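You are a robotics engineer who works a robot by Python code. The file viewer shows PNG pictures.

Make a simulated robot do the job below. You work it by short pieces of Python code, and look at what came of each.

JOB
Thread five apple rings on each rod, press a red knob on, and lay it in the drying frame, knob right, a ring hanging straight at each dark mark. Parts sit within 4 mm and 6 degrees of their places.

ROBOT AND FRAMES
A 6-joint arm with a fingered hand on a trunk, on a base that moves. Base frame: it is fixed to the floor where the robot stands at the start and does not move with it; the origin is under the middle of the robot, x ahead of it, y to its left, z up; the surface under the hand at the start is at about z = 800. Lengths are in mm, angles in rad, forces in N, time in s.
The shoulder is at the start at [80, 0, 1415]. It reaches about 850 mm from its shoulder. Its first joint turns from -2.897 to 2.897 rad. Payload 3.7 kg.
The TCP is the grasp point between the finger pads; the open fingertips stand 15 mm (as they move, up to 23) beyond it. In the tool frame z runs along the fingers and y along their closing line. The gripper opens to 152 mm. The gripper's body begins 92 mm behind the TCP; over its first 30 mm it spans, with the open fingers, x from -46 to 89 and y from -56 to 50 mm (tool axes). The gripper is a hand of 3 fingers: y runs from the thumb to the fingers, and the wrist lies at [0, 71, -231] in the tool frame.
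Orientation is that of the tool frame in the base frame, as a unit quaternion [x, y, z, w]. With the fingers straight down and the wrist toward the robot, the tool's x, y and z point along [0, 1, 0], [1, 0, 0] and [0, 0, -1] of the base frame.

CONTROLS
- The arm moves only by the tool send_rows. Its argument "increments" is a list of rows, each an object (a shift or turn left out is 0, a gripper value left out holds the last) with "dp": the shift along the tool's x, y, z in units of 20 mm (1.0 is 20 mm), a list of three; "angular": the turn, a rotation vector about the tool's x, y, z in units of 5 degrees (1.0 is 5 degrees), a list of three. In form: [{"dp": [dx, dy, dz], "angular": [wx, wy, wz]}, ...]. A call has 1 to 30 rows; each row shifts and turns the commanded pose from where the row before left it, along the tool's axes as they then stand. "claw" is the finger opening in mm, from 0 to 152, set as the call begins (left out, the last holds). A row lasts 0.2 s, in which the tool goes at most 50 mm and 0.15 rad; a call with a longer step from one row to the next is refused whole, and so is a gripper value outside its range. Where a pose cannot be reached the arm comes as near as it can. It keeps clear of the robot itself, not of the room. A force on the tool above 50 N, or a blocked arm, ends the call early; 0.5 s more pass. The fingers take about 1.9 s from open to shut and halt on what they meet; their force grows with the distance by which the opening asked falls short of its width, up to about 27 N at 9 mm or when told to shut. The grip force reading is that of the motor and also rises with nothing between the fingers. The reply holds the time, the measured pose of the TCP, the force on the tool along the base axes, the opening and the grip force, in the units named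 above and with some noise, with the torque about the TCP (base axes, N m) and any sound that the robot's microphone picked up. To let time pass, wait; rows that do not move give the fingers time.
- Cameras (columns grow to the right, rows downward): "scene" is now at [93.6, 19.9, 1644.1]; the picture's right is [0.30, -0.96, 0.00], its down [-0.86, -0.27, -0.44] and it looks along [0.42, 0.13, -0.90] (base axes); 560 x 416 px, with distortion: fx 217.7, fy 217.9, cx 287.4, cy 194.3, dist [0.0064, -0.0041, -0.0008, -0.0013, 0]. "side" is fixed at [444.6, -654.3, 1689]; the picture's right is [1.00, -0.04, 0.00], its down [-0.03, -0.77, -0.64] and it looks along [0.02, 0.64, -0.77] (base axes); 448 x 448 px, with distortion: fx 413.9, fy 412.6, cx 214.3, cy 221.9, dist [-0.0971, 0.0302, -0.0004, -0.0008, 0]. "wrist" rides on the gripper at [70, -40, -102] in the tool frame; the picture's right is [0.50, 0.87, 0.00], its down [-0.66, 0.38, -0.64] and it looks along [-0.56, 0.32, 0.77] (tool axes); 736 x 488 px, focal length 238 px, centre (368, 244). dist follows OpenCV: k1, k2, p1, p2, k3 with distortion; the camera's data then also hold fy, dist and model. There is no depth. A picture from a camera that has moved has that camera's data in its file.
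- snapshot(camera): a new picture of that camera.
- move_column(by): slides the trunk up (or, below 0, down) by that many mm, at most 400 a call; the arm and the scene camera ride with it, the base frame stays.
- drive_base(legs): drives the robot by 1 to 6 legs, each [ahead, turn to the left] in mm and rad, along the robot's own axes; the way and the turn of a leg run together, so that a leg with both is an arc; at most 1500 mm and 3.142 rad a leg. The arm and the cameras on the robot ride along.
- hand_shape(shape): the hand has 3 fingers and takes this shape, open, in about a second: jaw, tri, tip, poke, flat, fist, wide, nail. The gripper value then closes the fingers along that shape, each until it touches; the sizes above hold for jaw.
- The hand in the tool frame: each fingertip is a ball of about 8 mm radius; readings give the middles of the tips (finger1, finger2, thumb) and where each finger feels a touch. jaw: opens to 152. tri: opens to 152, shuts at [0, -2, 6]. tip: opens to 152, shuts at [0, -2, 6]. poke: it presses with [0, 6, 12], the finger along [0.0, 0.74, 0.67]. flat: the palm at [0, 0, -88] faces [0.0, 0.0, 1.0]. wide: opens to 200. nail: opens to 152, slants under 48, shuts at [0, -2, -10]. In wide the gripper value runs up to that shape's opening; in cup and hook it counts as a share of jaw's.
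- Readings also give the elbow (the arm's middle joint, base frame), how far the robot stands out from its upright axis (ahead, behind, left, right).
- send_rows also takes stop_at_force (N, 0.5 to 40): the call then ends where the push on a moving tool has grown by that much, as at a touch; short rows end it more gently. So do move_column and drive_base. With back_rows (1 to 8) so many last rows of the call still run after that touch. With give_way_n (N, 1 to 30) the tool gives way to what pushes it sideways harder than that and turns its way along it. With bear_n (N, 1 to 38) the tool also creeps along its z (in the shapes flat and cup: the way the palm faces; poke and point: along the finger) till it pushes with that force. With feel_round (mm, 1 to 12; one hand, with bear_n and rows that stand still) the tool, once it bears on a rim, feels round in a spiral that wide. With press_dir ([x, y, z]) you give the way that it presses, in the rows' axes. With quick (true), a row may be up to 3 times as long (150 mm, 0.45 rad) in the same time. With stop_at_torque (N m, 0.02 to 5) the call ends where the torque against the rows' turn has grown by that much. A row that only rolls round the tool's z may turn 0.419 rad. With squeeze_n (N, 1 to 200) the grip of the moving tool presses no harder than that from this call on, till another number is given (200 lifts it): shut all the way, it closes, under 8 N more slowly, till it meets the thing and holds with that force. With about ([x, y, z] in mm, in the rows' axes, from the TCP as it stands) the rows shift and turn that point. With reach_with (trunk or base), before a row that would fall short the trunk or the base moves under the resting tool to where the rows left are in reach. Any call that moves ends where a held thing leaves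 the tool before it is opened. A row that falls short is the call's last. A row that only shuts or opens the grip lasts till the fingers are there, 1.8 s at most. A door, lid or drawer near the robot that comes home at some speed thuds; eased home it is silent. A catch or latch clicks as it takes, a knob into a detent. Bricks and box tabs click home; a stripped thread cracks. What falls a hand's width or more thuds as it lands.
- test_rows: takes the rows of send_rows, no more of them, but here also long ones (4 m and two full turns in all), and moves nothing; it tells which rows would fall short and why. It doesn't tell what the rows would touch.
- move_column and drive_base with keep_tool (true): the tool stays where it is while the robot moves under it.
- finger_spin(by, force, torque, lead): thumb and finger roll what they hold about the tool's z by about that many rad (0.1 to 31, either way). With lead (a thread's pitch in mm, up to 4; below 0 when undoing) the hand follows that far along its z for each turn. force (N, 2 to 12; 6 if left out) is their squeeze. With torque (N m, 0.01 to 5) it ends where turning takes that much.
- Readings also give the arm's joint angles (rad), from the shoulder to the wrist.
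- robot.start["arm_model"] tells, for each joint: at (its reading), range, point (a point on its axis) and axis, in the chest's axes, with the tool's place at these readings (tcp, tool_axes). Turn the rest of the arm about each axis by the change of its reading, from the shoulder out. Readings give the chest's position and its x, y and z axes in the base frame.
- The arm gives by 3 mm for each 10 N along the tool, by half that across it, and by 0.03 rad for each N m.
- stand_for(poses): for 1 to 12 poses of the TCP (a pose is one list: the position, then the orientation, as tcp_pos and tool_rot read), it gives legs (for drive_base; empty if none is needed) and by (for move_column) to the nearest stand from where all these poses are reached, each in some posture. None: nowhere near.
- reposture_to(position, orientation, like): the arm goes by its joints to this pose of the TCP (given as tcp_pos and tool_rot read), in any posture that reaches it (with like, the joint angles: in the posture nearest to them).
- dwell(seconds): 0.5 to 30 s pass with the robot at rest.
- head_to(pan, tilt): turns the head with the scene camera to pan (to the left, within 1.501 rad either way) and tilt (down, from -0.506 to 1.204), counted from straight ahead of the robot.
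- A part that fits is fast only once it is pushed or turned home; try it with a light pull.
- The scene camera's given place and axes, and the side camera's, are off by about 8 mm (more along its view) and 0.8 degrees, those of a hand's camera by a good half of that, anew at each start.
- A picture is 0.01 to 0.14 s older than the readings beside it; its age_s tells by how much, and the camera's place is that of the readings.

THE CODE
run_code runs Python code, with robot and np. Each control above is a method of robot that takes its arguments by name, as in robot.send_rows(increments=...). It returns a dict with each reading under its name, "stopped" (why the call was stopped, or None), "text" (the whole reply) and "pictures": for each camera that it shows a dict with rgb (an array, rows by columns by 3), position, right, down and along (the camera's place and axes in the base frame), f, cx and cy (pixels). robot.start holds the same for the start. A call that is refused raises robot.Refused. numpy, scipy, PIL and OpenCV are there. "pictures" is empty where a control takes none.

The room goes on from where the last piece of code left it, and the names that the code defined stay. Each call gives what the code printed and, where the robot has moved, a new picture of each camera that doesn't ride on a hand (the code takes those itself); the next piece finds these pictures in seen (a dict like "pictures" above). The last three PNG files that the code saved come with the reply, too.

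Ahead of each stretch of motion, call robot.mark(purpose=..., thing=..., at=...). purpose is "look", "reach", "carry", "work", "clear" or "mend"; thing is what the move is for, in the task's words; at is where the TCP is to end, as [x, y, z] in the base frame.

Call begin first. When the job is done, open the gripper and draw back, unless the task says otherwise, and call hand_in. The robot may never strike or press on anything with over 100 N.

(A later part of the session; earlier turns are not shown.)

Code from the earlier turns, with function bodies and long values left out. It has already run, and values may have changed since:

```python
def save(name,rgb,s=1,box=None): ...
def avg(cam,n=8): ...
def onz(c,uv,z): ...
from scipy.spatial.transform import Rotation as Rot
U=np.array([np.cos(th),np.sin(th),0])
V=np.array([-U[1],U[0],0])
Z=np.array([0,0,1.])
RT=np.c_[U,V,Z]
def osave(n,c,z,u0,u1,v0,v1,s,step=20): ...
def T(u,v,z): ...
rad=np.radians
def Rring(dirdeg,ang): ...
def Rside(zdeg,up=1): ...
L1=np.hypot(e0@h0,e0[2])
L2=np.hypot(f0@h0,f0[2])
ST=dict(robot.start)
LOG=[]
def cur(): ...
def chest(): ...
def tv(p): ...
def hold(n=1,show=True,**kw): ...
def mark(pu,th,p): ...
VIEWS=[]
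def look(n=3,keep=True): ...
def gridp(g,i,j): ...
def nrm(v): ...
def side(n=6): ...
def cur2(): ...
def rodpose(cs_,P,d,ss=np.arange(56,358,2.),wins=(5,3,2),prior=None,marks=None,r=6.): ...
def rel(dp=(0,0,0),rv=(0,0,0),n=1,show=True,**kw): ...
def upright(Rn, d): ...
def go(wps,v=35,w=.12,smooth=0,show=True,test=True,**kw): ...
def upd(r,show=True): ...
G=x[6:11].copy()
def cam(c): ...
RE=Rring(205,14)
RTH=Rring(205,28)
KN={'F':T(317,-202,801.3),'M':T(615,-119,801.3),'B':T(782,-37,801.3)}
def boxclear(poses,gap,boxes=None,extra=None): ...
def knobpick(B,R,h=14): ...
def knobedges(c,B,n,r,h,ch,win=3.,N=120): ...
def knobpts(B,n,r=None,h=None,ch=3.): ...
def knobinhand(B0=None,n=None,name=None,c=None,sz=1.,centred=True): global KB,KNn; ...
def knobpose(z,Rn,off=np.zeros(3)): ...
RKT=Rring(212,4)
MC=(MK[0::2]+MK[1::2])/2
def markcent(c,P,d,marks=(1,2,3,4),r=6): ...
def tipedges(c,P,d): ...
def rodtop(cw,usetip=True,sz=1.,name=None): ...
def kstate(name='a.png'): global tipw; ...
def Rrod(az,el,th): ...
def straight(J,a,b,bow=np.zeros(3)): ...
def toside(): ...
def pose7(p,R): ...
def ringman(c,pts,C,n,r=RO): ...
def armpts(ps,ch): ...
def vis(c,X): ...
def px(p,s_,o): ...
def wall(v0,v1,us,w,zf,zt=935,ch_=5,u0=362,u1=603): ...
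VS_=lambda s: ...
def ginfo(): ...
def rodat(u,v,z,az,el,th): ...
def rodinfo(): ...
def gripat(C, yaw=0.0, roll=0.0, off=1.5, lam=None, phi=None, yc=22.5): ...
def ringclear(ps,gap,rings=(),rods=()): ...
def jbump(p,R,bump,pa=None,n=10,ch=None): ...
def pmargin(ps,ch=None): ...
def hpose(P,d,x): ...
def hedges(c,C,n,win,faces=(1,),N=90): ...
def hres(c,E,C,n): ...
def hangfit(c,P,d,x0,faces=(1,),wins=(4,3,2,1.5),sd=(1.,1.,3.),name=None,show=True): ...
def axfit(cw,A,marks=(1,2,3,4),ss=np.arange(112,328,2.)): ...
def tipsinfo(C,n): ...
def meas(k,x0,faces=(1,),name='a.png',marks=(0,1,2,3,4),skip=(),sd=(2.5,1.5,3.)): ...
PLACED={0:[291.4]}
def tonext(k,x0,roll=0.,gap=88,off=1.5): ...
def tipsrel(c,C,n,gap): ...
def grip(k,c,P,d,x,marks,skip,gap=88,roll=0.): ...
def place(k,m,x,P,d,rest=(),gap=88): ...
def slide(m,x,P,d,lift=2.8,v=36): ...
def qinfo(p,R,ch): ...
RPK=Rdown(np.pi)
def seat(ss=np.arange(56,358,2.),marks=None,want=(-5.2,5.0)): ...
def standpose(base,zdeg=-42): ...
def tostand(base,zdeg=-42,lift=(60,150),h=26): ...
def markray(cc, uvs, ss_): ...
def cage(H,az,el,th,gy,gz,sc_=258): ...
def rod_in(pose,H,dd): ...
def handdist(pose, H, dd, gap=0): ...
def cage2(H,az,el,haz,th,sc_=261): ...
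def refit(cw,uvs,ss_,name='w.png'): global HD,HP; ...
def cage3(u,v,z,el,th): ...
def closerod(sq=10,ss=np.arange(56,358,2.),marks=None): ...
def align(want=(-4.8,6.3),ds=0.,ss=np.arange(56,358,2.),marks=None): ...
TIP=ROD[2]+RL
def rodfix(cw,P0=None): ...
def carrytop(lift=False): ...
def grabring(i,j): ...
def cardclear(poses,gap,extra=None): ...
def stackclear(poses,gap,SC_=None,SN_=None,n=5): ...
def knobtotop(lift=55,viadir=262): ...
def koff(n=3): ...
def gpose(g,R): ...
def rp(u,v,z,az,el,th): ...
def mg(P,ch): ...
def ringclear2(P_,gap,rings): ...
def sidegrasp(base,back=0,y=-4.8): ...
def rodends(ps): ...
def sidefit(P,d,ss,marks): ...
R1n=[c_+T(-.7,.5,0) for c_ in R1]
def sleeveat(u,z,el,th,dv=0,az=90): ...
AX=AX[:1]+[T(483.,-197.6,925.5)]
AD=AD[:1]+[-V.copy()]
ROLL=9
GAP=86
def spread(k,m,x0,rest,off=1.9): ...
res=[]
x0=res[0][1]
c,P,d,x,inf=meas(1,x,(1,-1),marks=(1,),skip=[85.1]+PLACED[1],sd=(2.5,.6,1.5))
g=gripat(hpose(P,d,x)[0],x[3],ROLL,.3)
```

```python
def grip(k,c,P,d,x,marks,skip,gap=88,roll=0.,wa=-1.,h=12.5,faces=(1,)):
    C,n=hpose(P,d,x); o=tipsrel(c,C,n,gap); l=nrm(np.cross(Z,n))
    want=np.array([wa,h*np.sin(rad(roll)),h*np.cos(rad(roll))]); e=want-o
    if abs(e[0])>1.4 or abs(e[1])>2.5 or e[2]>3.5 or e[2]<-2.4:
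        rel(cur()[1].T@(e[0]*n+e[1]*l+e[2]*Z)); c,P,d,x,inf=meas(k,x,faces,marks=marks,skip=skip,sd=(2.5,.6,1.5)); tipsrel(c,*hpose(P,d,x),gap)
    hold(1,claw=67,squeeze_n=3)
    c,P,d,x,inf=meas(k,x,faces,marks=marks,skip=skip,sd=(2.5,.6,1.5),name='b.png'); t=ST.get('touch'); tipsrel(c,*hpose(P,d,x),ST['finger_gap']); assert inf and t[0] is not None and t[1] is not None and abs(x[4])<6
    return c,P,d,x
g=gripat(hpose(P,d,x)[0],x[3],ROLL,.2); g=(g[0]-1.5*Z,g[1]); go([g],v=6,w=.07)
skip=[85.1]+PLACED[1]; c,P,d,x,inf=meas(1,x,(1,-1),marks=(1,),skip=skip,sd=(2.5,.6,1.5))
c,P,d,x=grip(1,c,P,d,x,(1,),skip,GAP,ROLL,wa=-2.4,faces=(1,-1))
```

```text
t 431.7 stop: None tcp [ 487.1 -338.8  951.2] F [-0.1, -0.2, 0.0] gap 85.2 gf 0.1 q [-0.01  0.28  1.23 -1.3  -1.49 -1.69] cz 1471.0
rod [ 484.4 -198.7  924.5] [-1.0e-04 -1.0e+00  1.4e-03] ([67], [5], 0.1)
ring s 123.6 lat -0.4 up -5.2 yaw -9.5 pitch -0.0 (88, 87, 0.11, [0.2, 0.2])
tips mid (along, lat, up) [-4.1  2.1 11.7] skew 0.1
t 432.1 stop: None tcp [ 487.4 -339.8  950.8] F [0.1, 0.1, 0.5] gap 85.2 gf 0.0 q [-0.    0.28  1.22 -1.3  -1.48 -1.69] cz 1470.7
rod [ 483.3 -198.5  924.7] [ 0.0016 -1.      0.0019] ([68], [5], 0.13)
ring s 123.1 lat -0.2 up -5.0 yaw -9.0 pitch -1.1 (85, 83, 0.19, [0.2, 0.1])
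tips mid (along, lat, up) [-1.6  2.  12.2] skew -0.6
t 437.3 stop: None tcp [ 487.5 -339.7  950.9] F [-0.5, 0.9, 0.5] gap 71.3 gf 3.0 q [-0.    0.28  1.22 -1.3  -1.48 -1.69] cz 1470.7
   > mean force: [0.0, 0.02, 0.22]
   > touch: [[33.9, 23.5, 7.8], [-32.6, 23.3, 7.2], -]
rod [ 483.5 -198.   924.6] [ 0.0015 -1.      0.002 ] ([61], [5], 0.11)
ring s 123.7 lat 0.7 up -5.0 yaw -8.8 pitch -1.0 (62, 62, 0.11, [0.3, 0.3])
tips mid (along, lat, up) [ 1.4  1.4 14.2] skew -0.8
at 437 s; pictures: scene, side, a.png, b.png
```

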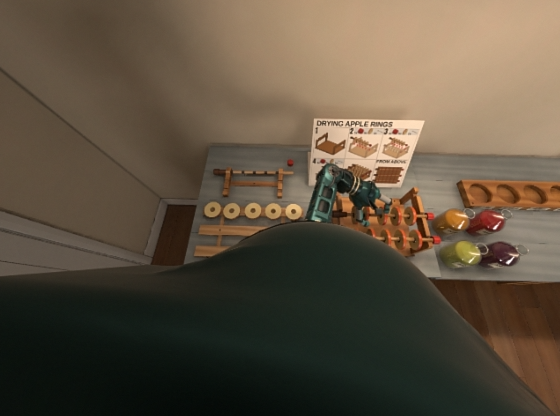

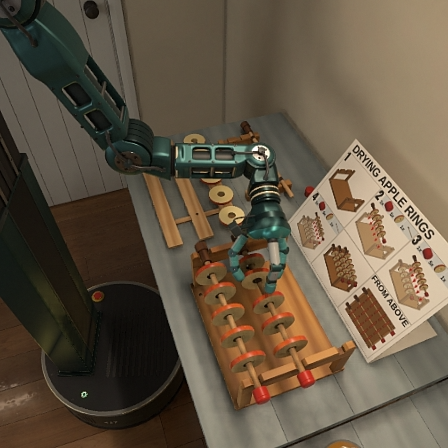

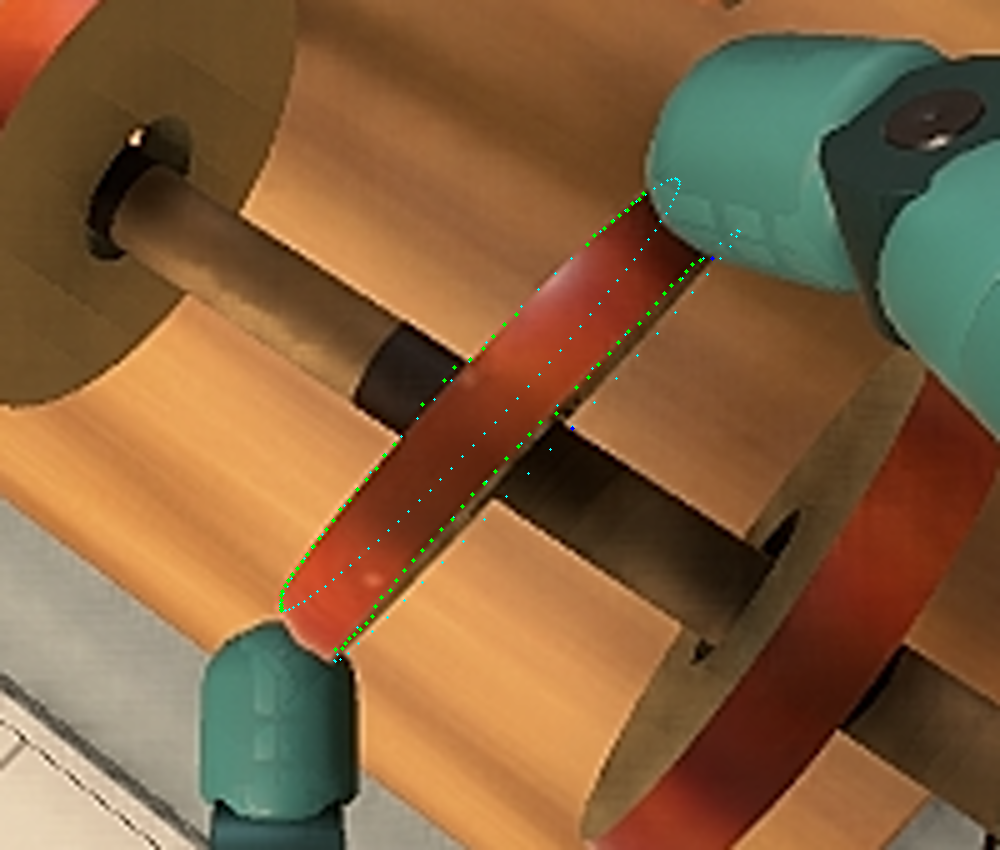

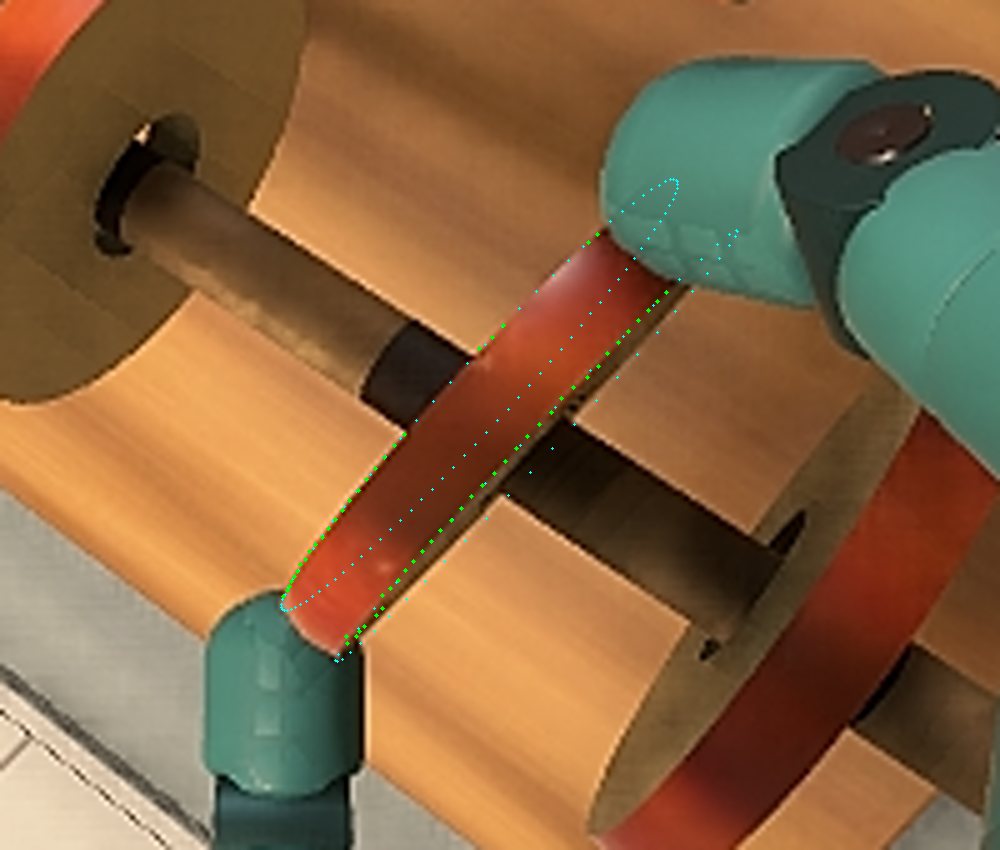

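```python
c,x=place(1,1,x,P,d,[85.1],GAP)
c,P,d,x,inf=meas(1,[85.1,0,-4.9,2,0],(1,-1),marks=(1,),skip=PLACED[1],sd=(2.5,.6,1.5),name='b.png')
```

```text
t 438.6 stop: None tcp [ 490.2 -347.9  952.6] F [0.1, 0.3, 2.6] gap 70.8 gf 2.8 q [ 0.02  0.2   1.35 -1.29 -1.32 -1.78] cz 1470.8
   > touch: [[32.2, 22.3, 6.7], [-32.6, 23.4, 7.3], -]
rod [  480.5 -1558.    933.5] [ 5.e-04 -1.e+00  5.e-04] ([0], [0], 0.0)
few edges 0
Traceback (most recent call last):
  File "code221", line 1, in <module>
    c,x=place(1,1,x,P,d,[85.1],GAP)
        ~~~~~^^^^^^^^^^^^^^^^^^^^^^
  File "code130", line 16, in place
    c,P,d,x,inf=meas(k,[MC[m],0,-4.9,0,0],(1,-1),**kw); assert inf and inf[0]>15 and inf[2]<.3 and abs(x[0]-MC[m])<6
                                                               ^^^^^^^^^^^^^^^^^^^^^^^^^^^^^^^^^^^^^^^^^^^^^^^^^^^^^
AssertionError
at 439 s; pictures: scene, side
```

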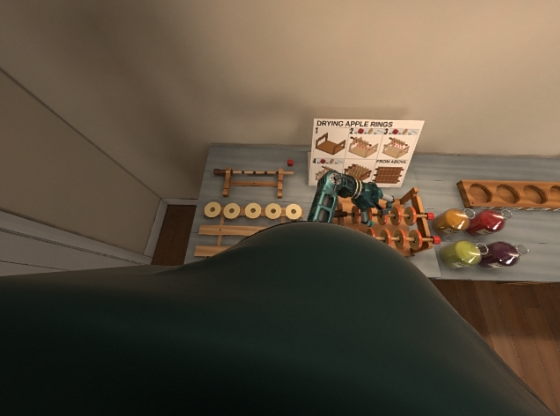

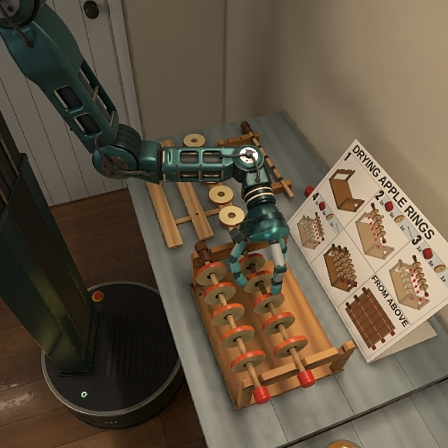

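```python
def meas(k,x0,faces=(1,),name='a.png',marks=(0,1,2,3,4),skip=(),sd=(2.5,1.5,3.)):
    c=look(); cw=cam(c); ss=np.array([s_ for s_ in np.arange(58,326,2.) if all(abs(s_-a_)>9 for a_ in list(skip)+[x0[0]])])
    P,d,info=rodpose([cw],AX[k],AD[k],ss=ss,wins=(4,3,2),marks=marks,prior=lambda P,d:np.r_[(d-AD[k])@U/.004,(d-AD[k])[2]/.004,(P-AX[k])@AD[k]/1.])
    print('rod',tv(P),(d@RT).round(4),info)
    x,inf=hangfit(cw,P,d,x0,faces=faces,name=name,sd=sd); return c,P,d,x,inf
AX[1]=T(483.8,-198.3,924.2)
c,P,d,x,inf=meas(1,[133,0,-4.9,0,0],(1,-1),marks=(1,),skip=[85.1]+PLACED[1],sd=(2.5,.6,1.5))
```

```text
rod [ 484.6 -198.3  922.5] [ 7.e-04 -1.e+00  2.e-03] ([75], [0], 0.1)
ring s 132.2 lat -1.1 up -4.9 yaw -0.9 pitch 0.3 (69, 67, 0.18, [0.1, 0.1])
at 439 s; pictures: a.png
```

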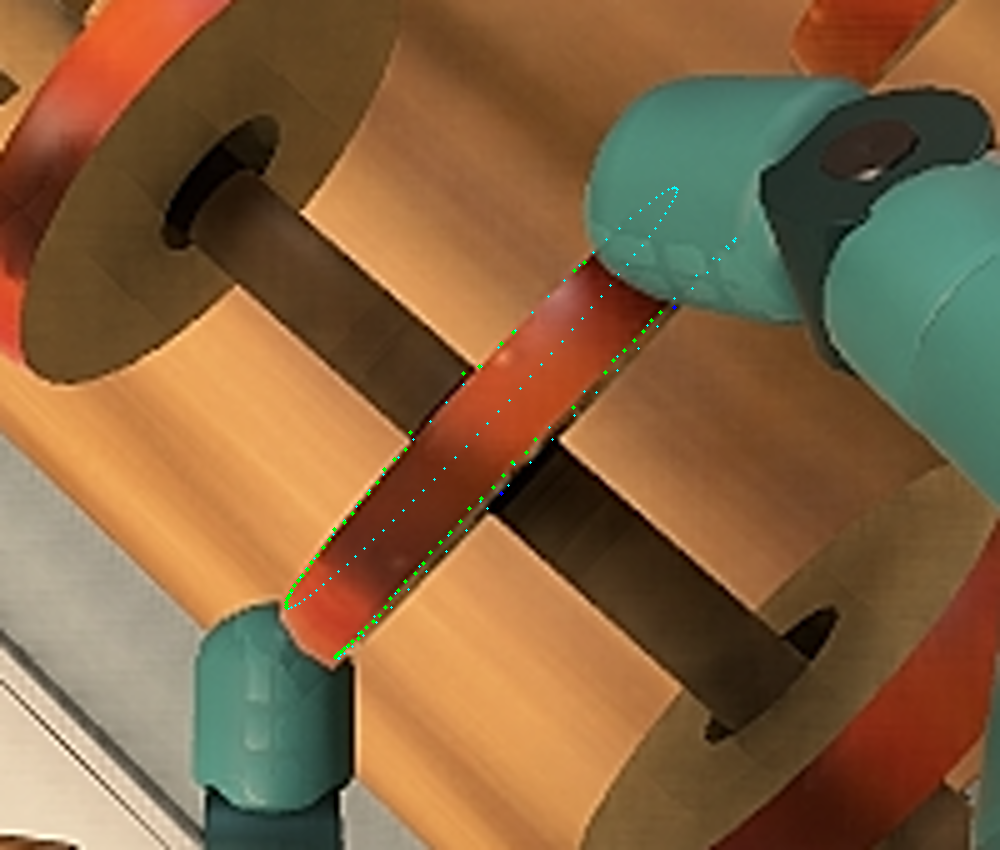

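```python
mark('clear','apple ring',cur()[0]); hold(1,claw=GAP)
c,P,d,x,inf=meas(1,x,(1,-1),marks=(1,),skip=[85.1]+PLACED[1],sd=(2.5,.6,1.5)); PLACED[1].append(round(x[0],1))
c,P,d,x,inf=meas(1,[85.1,0,-4.9,2,0],(1,-1),marks=(),skip=PLACED[1],sd=(2.5,.6,1.5),name='b.png'); x0=x.copy(); assert abs(x0[0]-85)<3
g=gripat(hpose(P,d,x0)[0],x0[3],ROLL,-.5); print(boxclear([g,(g[0]+6*V,g[1])],GAP))
tonext(1,[x0[0],0,-5.9,x0[3],0],ROLL,GAP,-.2)
c,P,d,x,inf=meas(1,x0,(1,-1),marks=(0,),skip=PLACED[1],sd=(2.5,.6,1.5))
c,P,d,x=grip(1,c,P,d,x,(0,),PLACED[1],GAP,ROLL,wa=-2.9,faces=(1,-1))
```

```text
t 440.1 stop: None tcp [ 490.1 -347.2  951.7] F [0.2, 0.4, -0.7] gap 85.7 gf 0.1 q [ 0.02  0.2   1.34 -1.29 -1.32 -1.78] cz 1470.7
   > mean force: [0.08, -0.01, 0.9]
rod [ 483.2 -198.3  923.6] [ 7.0e-04 -1.0e+00  3.6e-03] ([83], [0], 0.09)
ring s 131.4 lat -0.5 up -4.9 yaw 0.1 pitch -0.9 (72, 70, 0.17, [0.2, 0.2])
rod [ 483.1 -198.3  923.8] [ 9.0e-04 -1.0e+00  2.9e-03] ([79], [0], 0.1)
ring s 84.1 lat -0.4 up -6.2 yaw 1.3 pitch -0.2 (94, 81, 0.13, [0.1, 0.1])
[9, 5]
t 441.6 stop: None tcp [ 490.6 -297.7  952.6] F [-0.5, 0.2, 0.5] gap 85.6 gf 0.1 q [-0.12  0.15  1.42 -1.29 -1.42 -1.77] cz 1470.7
rod [ 483.4 -198.2  923.7] [ 0.    -1.     0.001] ([62], [1], 0.07)
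ring s 84.9 lat -1.2 up -4.8 yaw 0.6 pitch -0.1 (71, 70, 0.13, [0.2, 0.2])
tips mid (along, lat, up) [-3.9  4.7 13.5] skew 0.6
t 442.0 stop: None tcp [ 488.6 -299.   951.4] F [0.2, 0.5, 0.2] gap 85.6 gf 0.1 q [-0.11  0.14  1.42 -1.29 -1.42 -1.77] cz 1470.7
rod [ 483.  -198.3  925.1] [ 0.0015 -1.      0.0016] ([57], [0], 0.11)
ring s 84.3 lat -0.5 up -5.8 yaw 0.8 pitch -0.2 (81, 76, 0.15, [0.1, 0.2])
tips mid (along, lat, up) [-3.2  0.8 12.3] skew 0.4
t 447.2 stop: None tcp [ 488.8 -299.   951.5] F [-0.4, 0.1, 0.9] gap 71.2 gf 3.4 q [-0.11  0.14  1.42 -1.29 -1.42 -1.77] cz 1470.7
   > mean force: [-0.05, 0.09, 0.45]
   > touch: [[32.6, 22.0, 7.3], [-34.5, 24.2, 9.4], -]
rod [ 484.5 -198.3  923.6] [ 0.001  -1.      0.0015] ([56], [0], 0.09)
ring s 85.3 lat -0.9 up -4.8 yaw 0.5 pitch 0.0 (68, 68, 0.1, [0.2, 0.2])
tips mid (along, lat, up) [-1.   0.1 15. ] skew 0.7
at 447 s; pictures: scene, side, a.png, b.png
```

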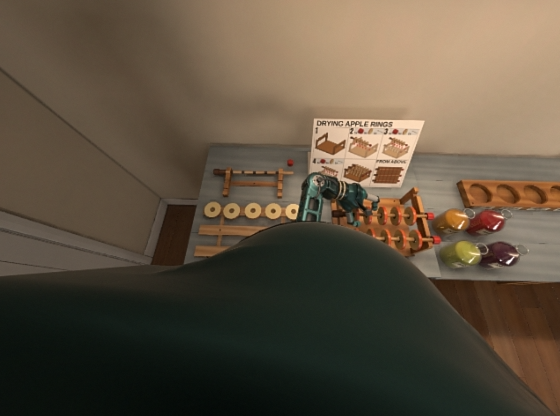

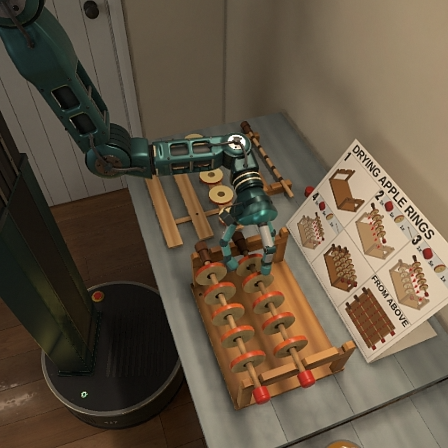

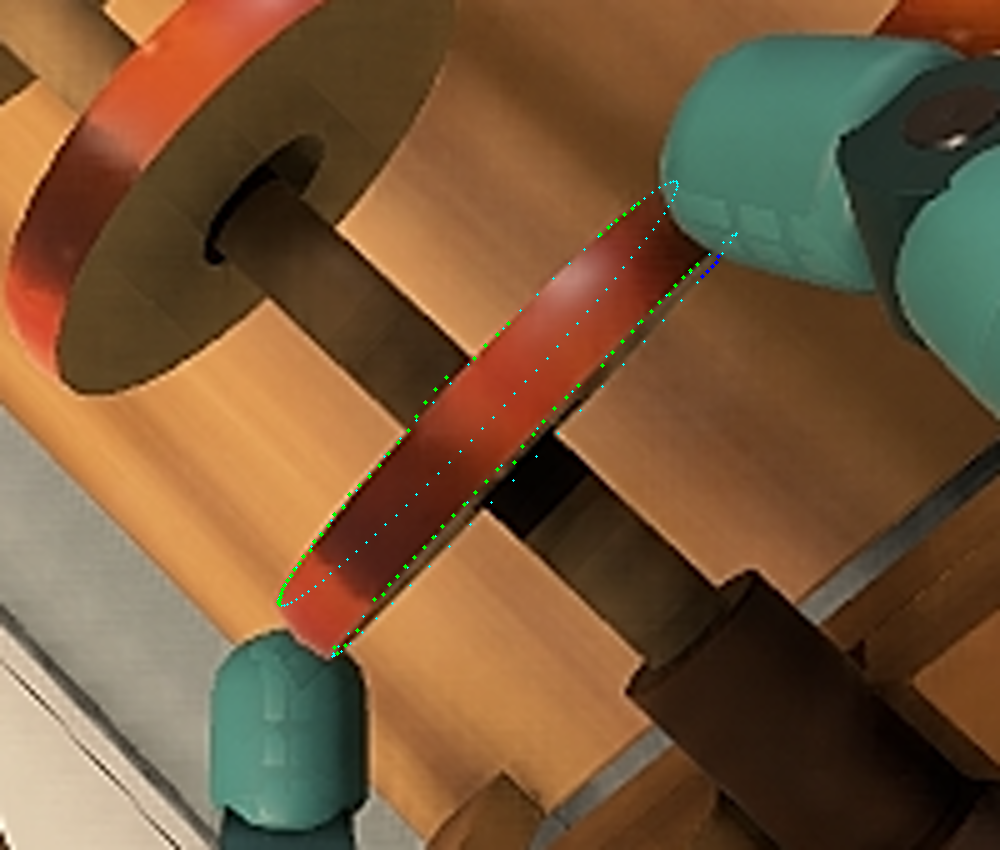

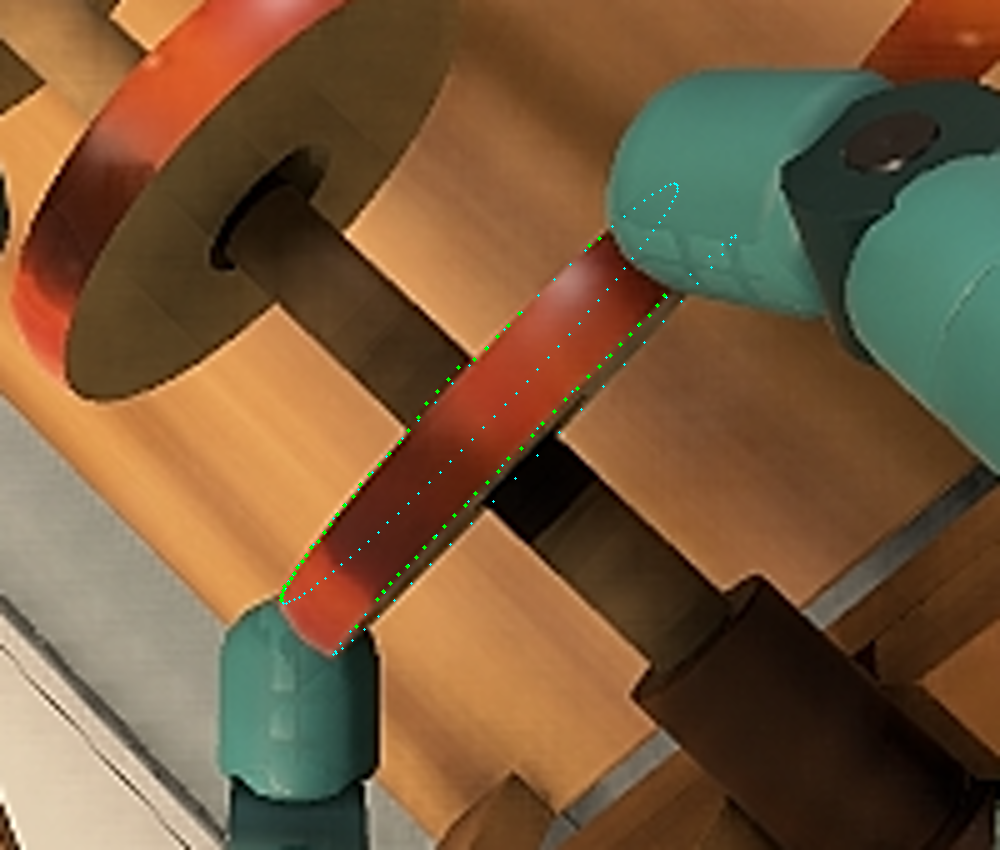

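```python
p,R=cur2(); dv=x[0]-MC[0]-.4; mark('carry','apple ring',p+dv*V)
r=upd(robot.send_rows(increments=[{'dp':(R.T@(dv*.4*V+1.8*Z)/20).tolist()},{'dp':(R.T@(dv*.6*V-.6*Z)/20).tolist()}]))
c,P,d,x,inf=meas(1,[MC[0],0,-4.9,0,0],(1,-1),marks=(0,),skip=PLACED[1],sd=(2.5,.6,1.5))
```

```text
t 447.9 stop: None tcp [ 486.8 -295.   952.5] F [0.3, -0.4, -0.1] gap 70.7 gf 3.3 q [-0.12  0.13  1.44 -1.29 -1.43 -1.77] cz 1470.7
   > touch: [[31.2, 22.9, 6.3], [-33.2, 23.2, 7.9], -]
rod [ 483.3 -198.3  923.5] [ 0.0015 -1.      0.002 ] ([64], [0], 0.08)
ring s 81.5 lat -1.5 up -5.0 yaw 0.5 pitch 0.4 (70, 69, 0.11, [0.2, 0.2])
at 448 s; pictures: scene, side, a.png
```

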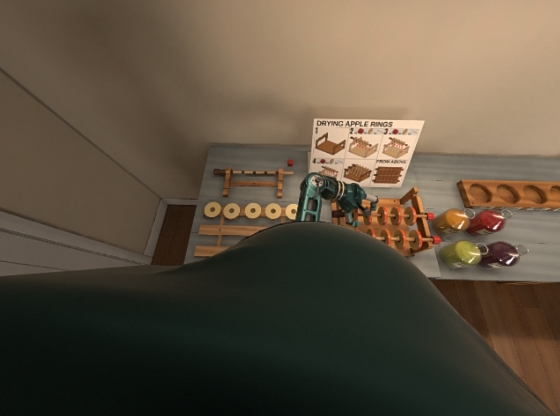

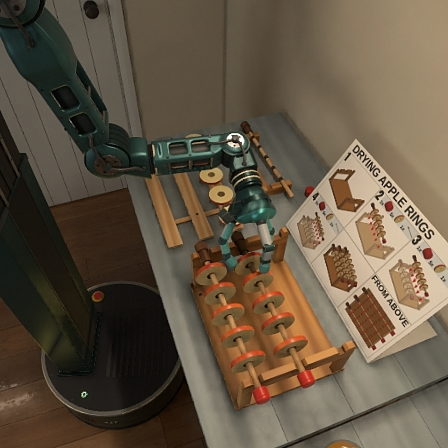

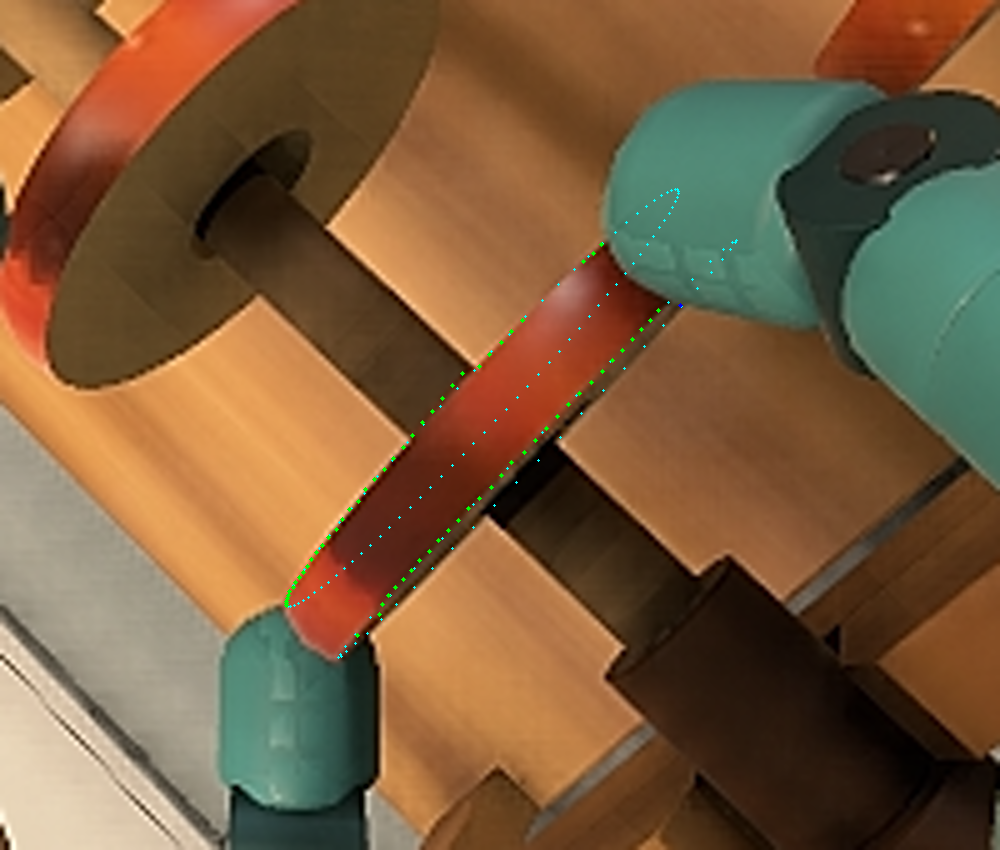

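```python
mark('clear','apple ring',cur()[0]+70*Z); hold(1,claw=84,squeeze_n=200)
c,P,d,x,inf=meas(1,x,(1,-1),marks=(0,),skip=PLACED[1],sd=(2.5,.6,1.5),name=None); PLACED[1].append(round(x[0],1)); print(PLACED[1])
for i,l in enumerate(LOG):
    if 262<l['clock']<281 :
        R_=Rot.from_quat(l['tool_rot']).as_matrix()
        print(i,l['clock'],tv(np.array(l['tcp_pos'])).round(),'gap',l['finger_gap'],'gf',l['grasp_force'],'F',l['ft_force'],'x',(R_[:,0]@RT).round(2),'z',(R_[:,2]@RT).round(2),l['fingertips'],np.round(l['joint angles'],2).tolist(),l['chest position'][2])
sd=side(8); osave('d.png',sd,827,560,830,-120,360,2.5,40)
```

```text
t 449.2 stop: None tcp [ 486.8 -295.   952.5] F [0.1, -0.8, -0.3] gap 84.0 gf 0.0 q [-0.12  0.13  1.44 -1.29 -1.43 -1.77] cz 1470.7
   > mean force: [-0.04, -0.03, -0.11]
rod [ 483.1 -198.3  924. ] [ 0.0016 -1.      0.0021] ([62], [0], 0.1)
ring s 80.7 lat -1.1 up -5.0 yaw 0.6 pitch -0.3 (86, 83, 0.19, [0.1, 0.2])
[np.float64(291.1), np.float64(237.4), np.float64(186.8), np.float64(131.4), np.float64(80.7)]
138 263.5 [618. 204. 838.] gap 34.5 gf 0.0 F [0.3, -0.9, -0.2] x [-0. -1. -0.] z [ 0.  0. -1.] [[22.9, 13.4, 6.8], [-22.7, 13.1, 5.5], [0.2, -25.7, 6.3]] [-0.88, 0.5, 0.0, 1.02, -0.45, -0.96, -2.4] 1398.9
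139 264.1 [616. 203. 834.] gap 34.5 gf 0.0 F [-0.2, -1.2, 1.8] x [-0. -1. -0.] z [ 0.  0. -1.] [[22.9, 13.4, 6.8], [-21.8, 12.3, 5.6], [0.2, -25.7, 6.3]] [-0.88, 0.5, 0.0, 1.01, -0.45, -0.95, -2.39] 1398.9
140 265.6 [616. 204. 833.] gap 12.7 gf 5.7 F [-0.6, -0.9, -0.9] x [-0. -1.  0.] z [ 0.  0. -1.] [[9.8, 5.7, 7.9], [-15.3, 8.8, 6.7], [0.0, -19.2, 7.1]] [-0.88, 0.5, 0.0, 1.01, -0.46, -0.95, -2.39] 1398.9
141 266.3 [617. 204. 833.] gap 13.7 gf 10.0 F [-0.2, -0.8, -0.1] x [ 0. -1. -0.] z [ 0.  0. -1.] [[5.1, 2.5, 4.6], [-8.5, 4.7, 2.9], [-0.5, -17.7, 5.3]] [-0.88, 0.5, 0.0, 1.01, -0.45, -0.95, -2.39] 1398.9
142 267.0 [617. 204. 833.] gap 13.7 gf 9.7 F [-0.1, -0.5, -0.4] x [ 0. -1. -0.] z [ 0.  0. -1.] [[5.1, 2.5, 4.6], [-8.5, 4.7, 2.9], [-0.5, -17.7, 5.3]] [-0.88, 0.5, 0.0, 1.01, -0.45, -0.95, -2.39] 1398.9
143 267.7 [617. 204. 833.] gap 13.1 gf 9.9 F [-0.7, 0.4, 0.0] x [ 0. -1. -0.] z [ 0.  0. -1.] [[5.1, 2.5, 4.6], [-8.5, 4.7, 2.9], [-0.5, -17.7, 5.3]] [-0.88, 0.5, 0.0, 1.01, -0.45, -0.95, -2.39] 1398.9
144 268.8 [616. 204. 832.] gap 31.8 gf 0.0 F [0.1, 0.1, 0.1] x [-0. -1. -0.] z [ 0.  0. -1.] [[18.3, 9.9, 6.0], [-19.3, 10.7, 5.2], [0.0, -25.0, 5.7]] [-0.88, 0.5, 0.0, 1.01, -0.46, -0.95, -2.39] 1398.9
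145 269.5 [617. 198. 833.] gap 30.3 gf 0.1 F [0.0, -1.4, 0.1] x [-0. -1. -0.] z [ 0.  0. -1.] [[19.3, 11.0, 5.9], [-18.5, 10.9, 5.7], [-0.2, -22.9, 5.8]] [-0.87, 0.48, 0.0, 1.03, -0.44, -0.96, -2.4] 1398.9
146 270.0 [620. 198. 835.] gap 30.3 gf 0.1 F [-0.2, -0.5, -0.8] x [ 0.07 -1.    0.03] z [ 0.   -0.03 -1.  ] [[19.3, 11.0, 5.9], [-18.5, 10.9, 5.7], [-0.2, -22.9, 5.8]] [-0.87, 0.51, 0.0, 1.01, -0.42, -0.93, -2.49] 1398.9
147 271.3 [620. 200. 836.] gap 15.2 gf 2.7 F [-1.5, -0.5, 0.8] x [ 0.07 -1.    0.02] z [ 0.   -0.02 -1.  ] [[15.3, 9.4, 6.4], [-10.4, 5.9, 7.7], [0.3, -20.5, 6.5]] [-0.87, 0.51, 0.0, 1.01, -0.42, -0.94, -2.49] 1398.9
148 271.6 [620. 200. 836.] gap 15.1 gf 2.5 F [-1.3, -0.4, 0.2] x [ 0.07 -1.    0.03] z [ 0.   -0.03 -1.  ] [[11.1, 7.3, 5.2], [-8.9, 5.1, 7.3], [0.0, -20.3, 7.4]] [-0.87, 0.51, 0.0, 1.01, -0.42, -0.94, -2.49] 1398.9
149 272.4 [618. 200. 837.] gap 15.1 gf 8.7 F [-0.5, 0.5, 0.8] x [ 0.07 -1.    0.02] z [ 0.   -0.02 -1.  ] [[7.0, 3.8, 3.1], [-7.5, 4.1, 4.6], [0.5, -19.4, 5.8]] [-0.87, 0.5, 0.0, 1.03, -0.42, -0.95, -2.49] 1398.9
150 273.7 [619. 200. 891.] gap 14.8 gf 9.0 F [-0.3, -0.3, -0.3] x [ 0.07 -1.    0.03] z [ 0.   -0.03 -1.  ] [[7.0, 3.8, 3.1], [-7.5, 4.1, 4.6], [0.5, -19.4, 5.8]] [-0.87, 0.48, 0.0, 1.26, -0.38, -1.15, -2.59] 1398.9
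151 277.6 [600.  99. 980.] gap 13.2 gf 9.0 F [0.5, -0.2, -0.3] x [ 0.04 -0.07  1.  ] z [ 0.64 -0.76 -0.08] [[7.0, 3.8, 3.1], [-6.0, 4.0, 5.7], [-0.6, -19.9, 6.7]] [-1.17, 0.22, 0.0, 1.21, -1.59, -1.05, -2.94] 1398.9
152 278.9 [600. 100. 962.] gap 13.2 gf 8.9 F [-0.1, 0.1, 0.2] x [ 0.03 -0.06  1.  ] z [ 0.64 -0.76 -0.06] [[7.0, 3.8, 3.1], [-6.0, 4.0, 5.7], [-0.6, -19.9, 6.7]] [-1.17, 0.24, 0.0, 1.07, -1.67, -1.06, -2.82] 1398.9
153 279.6 [599.  99. 957.] gap 13.1 gf 9.8 F [0.3, -0.6, 0.6] x [ 0.03 -0.05  1.  ] z [ 0.65 -0.76 -0.06] [[7.0, 3.8, 3.1], [-6.0, 4.0, 5.7], [-0.6, -19.9, 6.7]] [-1.18, 0.25, 0.0, 1.04, -1.68, -1.07, -2.8] 1398.9
154 280.4 [599.  99. 957.] gap 15.0 gf 2.8 F [0.4, 0.7, 2.0] x [ 0.03 -0.05  1.  ] z [ 0.65 -0.76 -0.06] [[9.5, 5.4, 4.5], [-6.2, 4.3, 6.4], [-0.6, -19.9, 6.7]] [-1.18, 0.25, 0.0, 1.04, -1.68, -1.07, -2.8] 1398.9
at 449 s; pictures: scene, side, d.png
```

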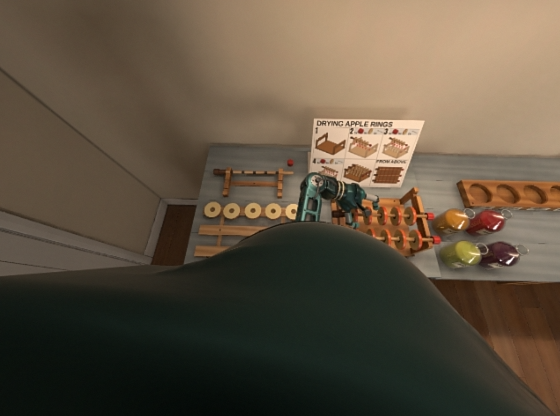

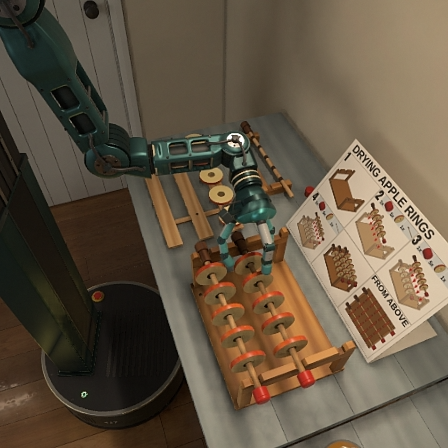

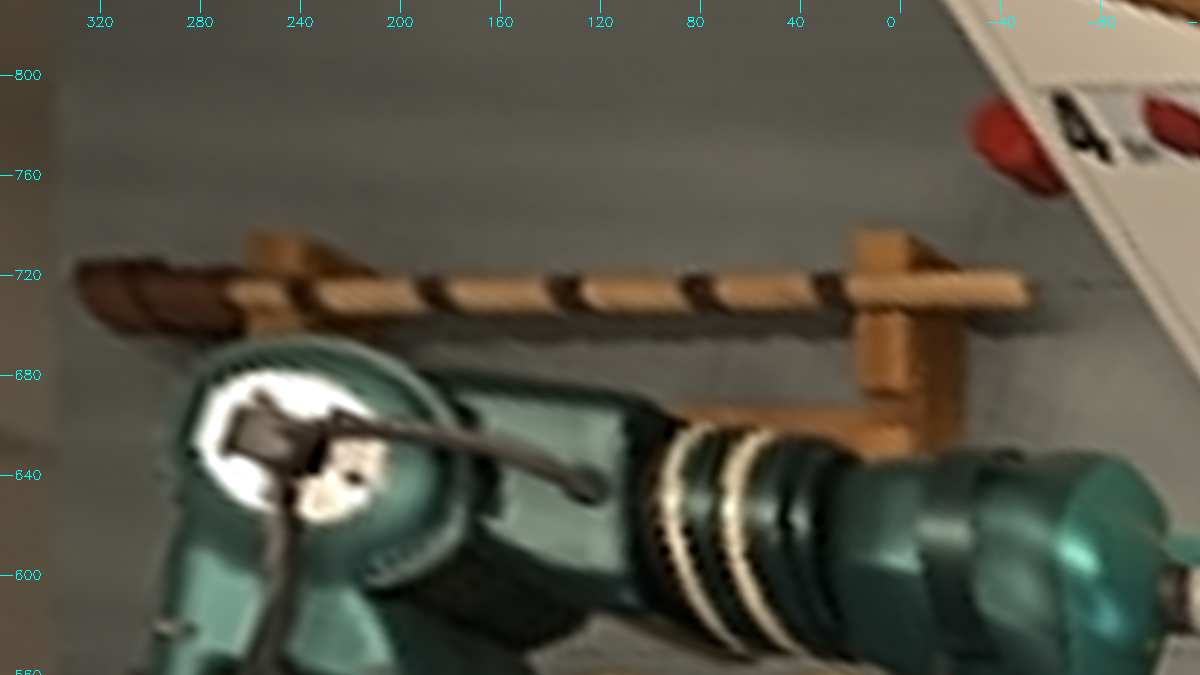

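```python
print('wall foot',tv(onz(sd,[[283,113],[300,135]],801.3)))
bx=chest()[0]; R3=T(705,110,801.5); KN['B']=T(780.5,-37,801.3)
KB_,KNn_=np.array([1.2,.6,21.]),nrm([-.089,-.052,-.995])
def kp(X,Rn): R=upright(Rn,KNn_); return X-R@KB_,R
def rgp(z,R,base): X=base.copy(); X[2]=z; return X-R@np.array([0,0,9.5]),R
for cz in (1300,1330,1360,1380,1400,1435,1470):
    ch=np.array([bx,0,cz])
    print(cz,'pick',mg(gpose(T(713,158,827.4),RPK),ch),'stand',[mg(gpose(R3+156*Z,Rside(zd)),ch) for zd in(-60,-50,-40,-30)],
      'rings',[mg((gridp(G,2,j)+4*Z,Rring(195,5)),ch) for j in range(5)],
      'thread',[mg(rgp(z,Rr,R3),ch) for z,Rr in((TIP+18,RE),(TIP-50,Rring(205,21)),(862,RTH))])
    print('     knob',[mg(knobpick(KN['B'],Rring(dr,6),16),ch) for dr in(140,150,160,170)],'press',[mg(kp(R3+Z*h_,RKT),ch) for h_ in(392,348)],'side',[mg(gpose(R3+160*Z,Rside(zd,-1)),ch) for zd in(10,20,30)],
      'lay',[mg(rp(574,-358,925+dz,90,el+9*np.sin(rad(-th)),th),ch) for dz,el,th in((70,0,-68),(22,-7,-50),(0,0,-42))],'spread',[mg(gripat(T(574,VS_(s_),920),0,9),ch) for s_ in (80,133,185,238,290)])
for dr in(140,150,160,170): print(dr,cardclear([knobpick(KN['B'],Rring(dr,6),16),knobpick(KN['B']+36*Z,Rring(dr,6),16)],36))
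```

```text
wall foot [[885.4 360.1 801.3]
 [885.2 224.3 801.3]]
1300 pick 0.34 stand [0.11, -0.07, -0.1, 0.04] rings [0.25, 0.23, 0.27, 0.37, 0.49] thread [0.04, 0.18, 0.88]
     knob [-9, -9, -9, -9] press [0.01, 0.05] side [0.89, 0.94, 0.9] lay [-0.05, -0.15, -0.21] spread [0.38, 0.49, 0.6, 0.71, 0.82]
1330 pick 0.38 stand [-9, 0.11, 0.01, -0.05] rings [0.33, 0.3, 0.35, 0.46, 0.59] thread [0.07, 0.23, 0.97]
     knob [-9, -9, -9, -9] press [0.04, 0.09] side [0.9, 1.06, 1.02] lay [0.04, -0.05, -0.12] spread [0.41, 0.52, 0.63, 0.74, 0.86]
1360 pick 0.45 stand [-9, 0.34, 0.22, 0.23] rings [0.43, 0.39, 0.44, 0.55, 0.69] thread [0.11, 0.29, 1.05]
     knob [-9, -9, -9, -9] press [0.07, 0.13] side [0.89, 1.17, 1.13] lay [0.12, 0.05, -0.02] spread [0.44, 0.56, 0.67, 0.78, 0.9]
1380 pick 0.44 stand [-9, -9, 0.37, 0.4] rings [0.5, 0.44, 0.49, 0.61, 0.75] thread [0.15, 0.34, 1.11]
     knob [-9, -9, -9, -9] press [0.1, 0.16] side [0.88, 1.12, 0.99] lay [0.18, 0.11, 0.04] spread [0.46, 0.58, 0.69, 0.81, 0.8]
1400 pick -9 stand [-9, -9, 0.55, 0.57] rings [0.58, 0.5, 0.55, 0.67, 0.82] thread [0.18, 0.38, 1.17]
     knob [-9, -9, -9, -9] press [0.13, 0.2] side [0.87, 1.04, 0.86] lay [0.24, 0.18, 0.11] spread [0.48, 0.6, 0.72, 0.84, 0.67]
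1435 pick -9 stand [-9, -9, -9, 0.42] rings [-9, 0.62, 0.65, 0.77, 0.93] thread [0.24, 0.47, 1.02]
     knob [-9, -9, -9, -9] press [0.18, 0.27] side [0.7, 0.87, 0.66] lay [0.35, 0.3, 0.24] spread [0.52, 0.64, 0.76, 0.71, -9]
1470 pick -9 stand [-9, -9, -9, -9] rings [-9, 0.7, 0.76, 0.88, 1.04] thread [0.32, 0.55, 0.78]
     knob [-9, -9, -9, -9] press [0.25, 0.34] side [-9, 0.42, 0.46] lay [0.47, 0.43, 0.37] spread [0.56, 0.68, 0.65, -9, -9]
140 [49, 44]
150 [34, 42]
160 [19, 28]
170 [5, 13]
at 449 s; pictures: none, as the robot has not moved
```

```python
s_now=avg('side',4); s_0=robot.start['pictures']['side']
a=np.hstack([s_0['rgb'][130:448,0:240],s_now['rgb'][130:448,0:240]]); a=(255*(a/255.)**.6).astype(np.uint8); save('d.png',a,3)
save('s.png',(255*(robot.start['pictures']['scene']['rgb']/255.)**.7).astype(np.uint8),2)
def pose7(P_): return list(map(float,P_[0]))+list(map(float,Rot.from_matrix(P_[1]).as_quat()))
print(robot.stand_for(poses=[pose7(knobpick(KN['B'],Rring(160,6),16))])['text'][:400])
print(robot.stand_for(poses=[pose7(knobpick(KN['B'],Rring(160,6),16)),pose7(rp(574,-358,925,90,6,-42))])['text'][:400]); print(L1,L2)
```

```text
legs: [[0.0, 0.464], [167.7, 0.0], [0.0, -0.726]]
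by: -200.0
legs: [[225.0, 0.0], [0.0, 0.262]]
by: 0.0
342.98894913598394 264.0925959382554
at 449 s; pictures: scene, side, d.png, s.png
```

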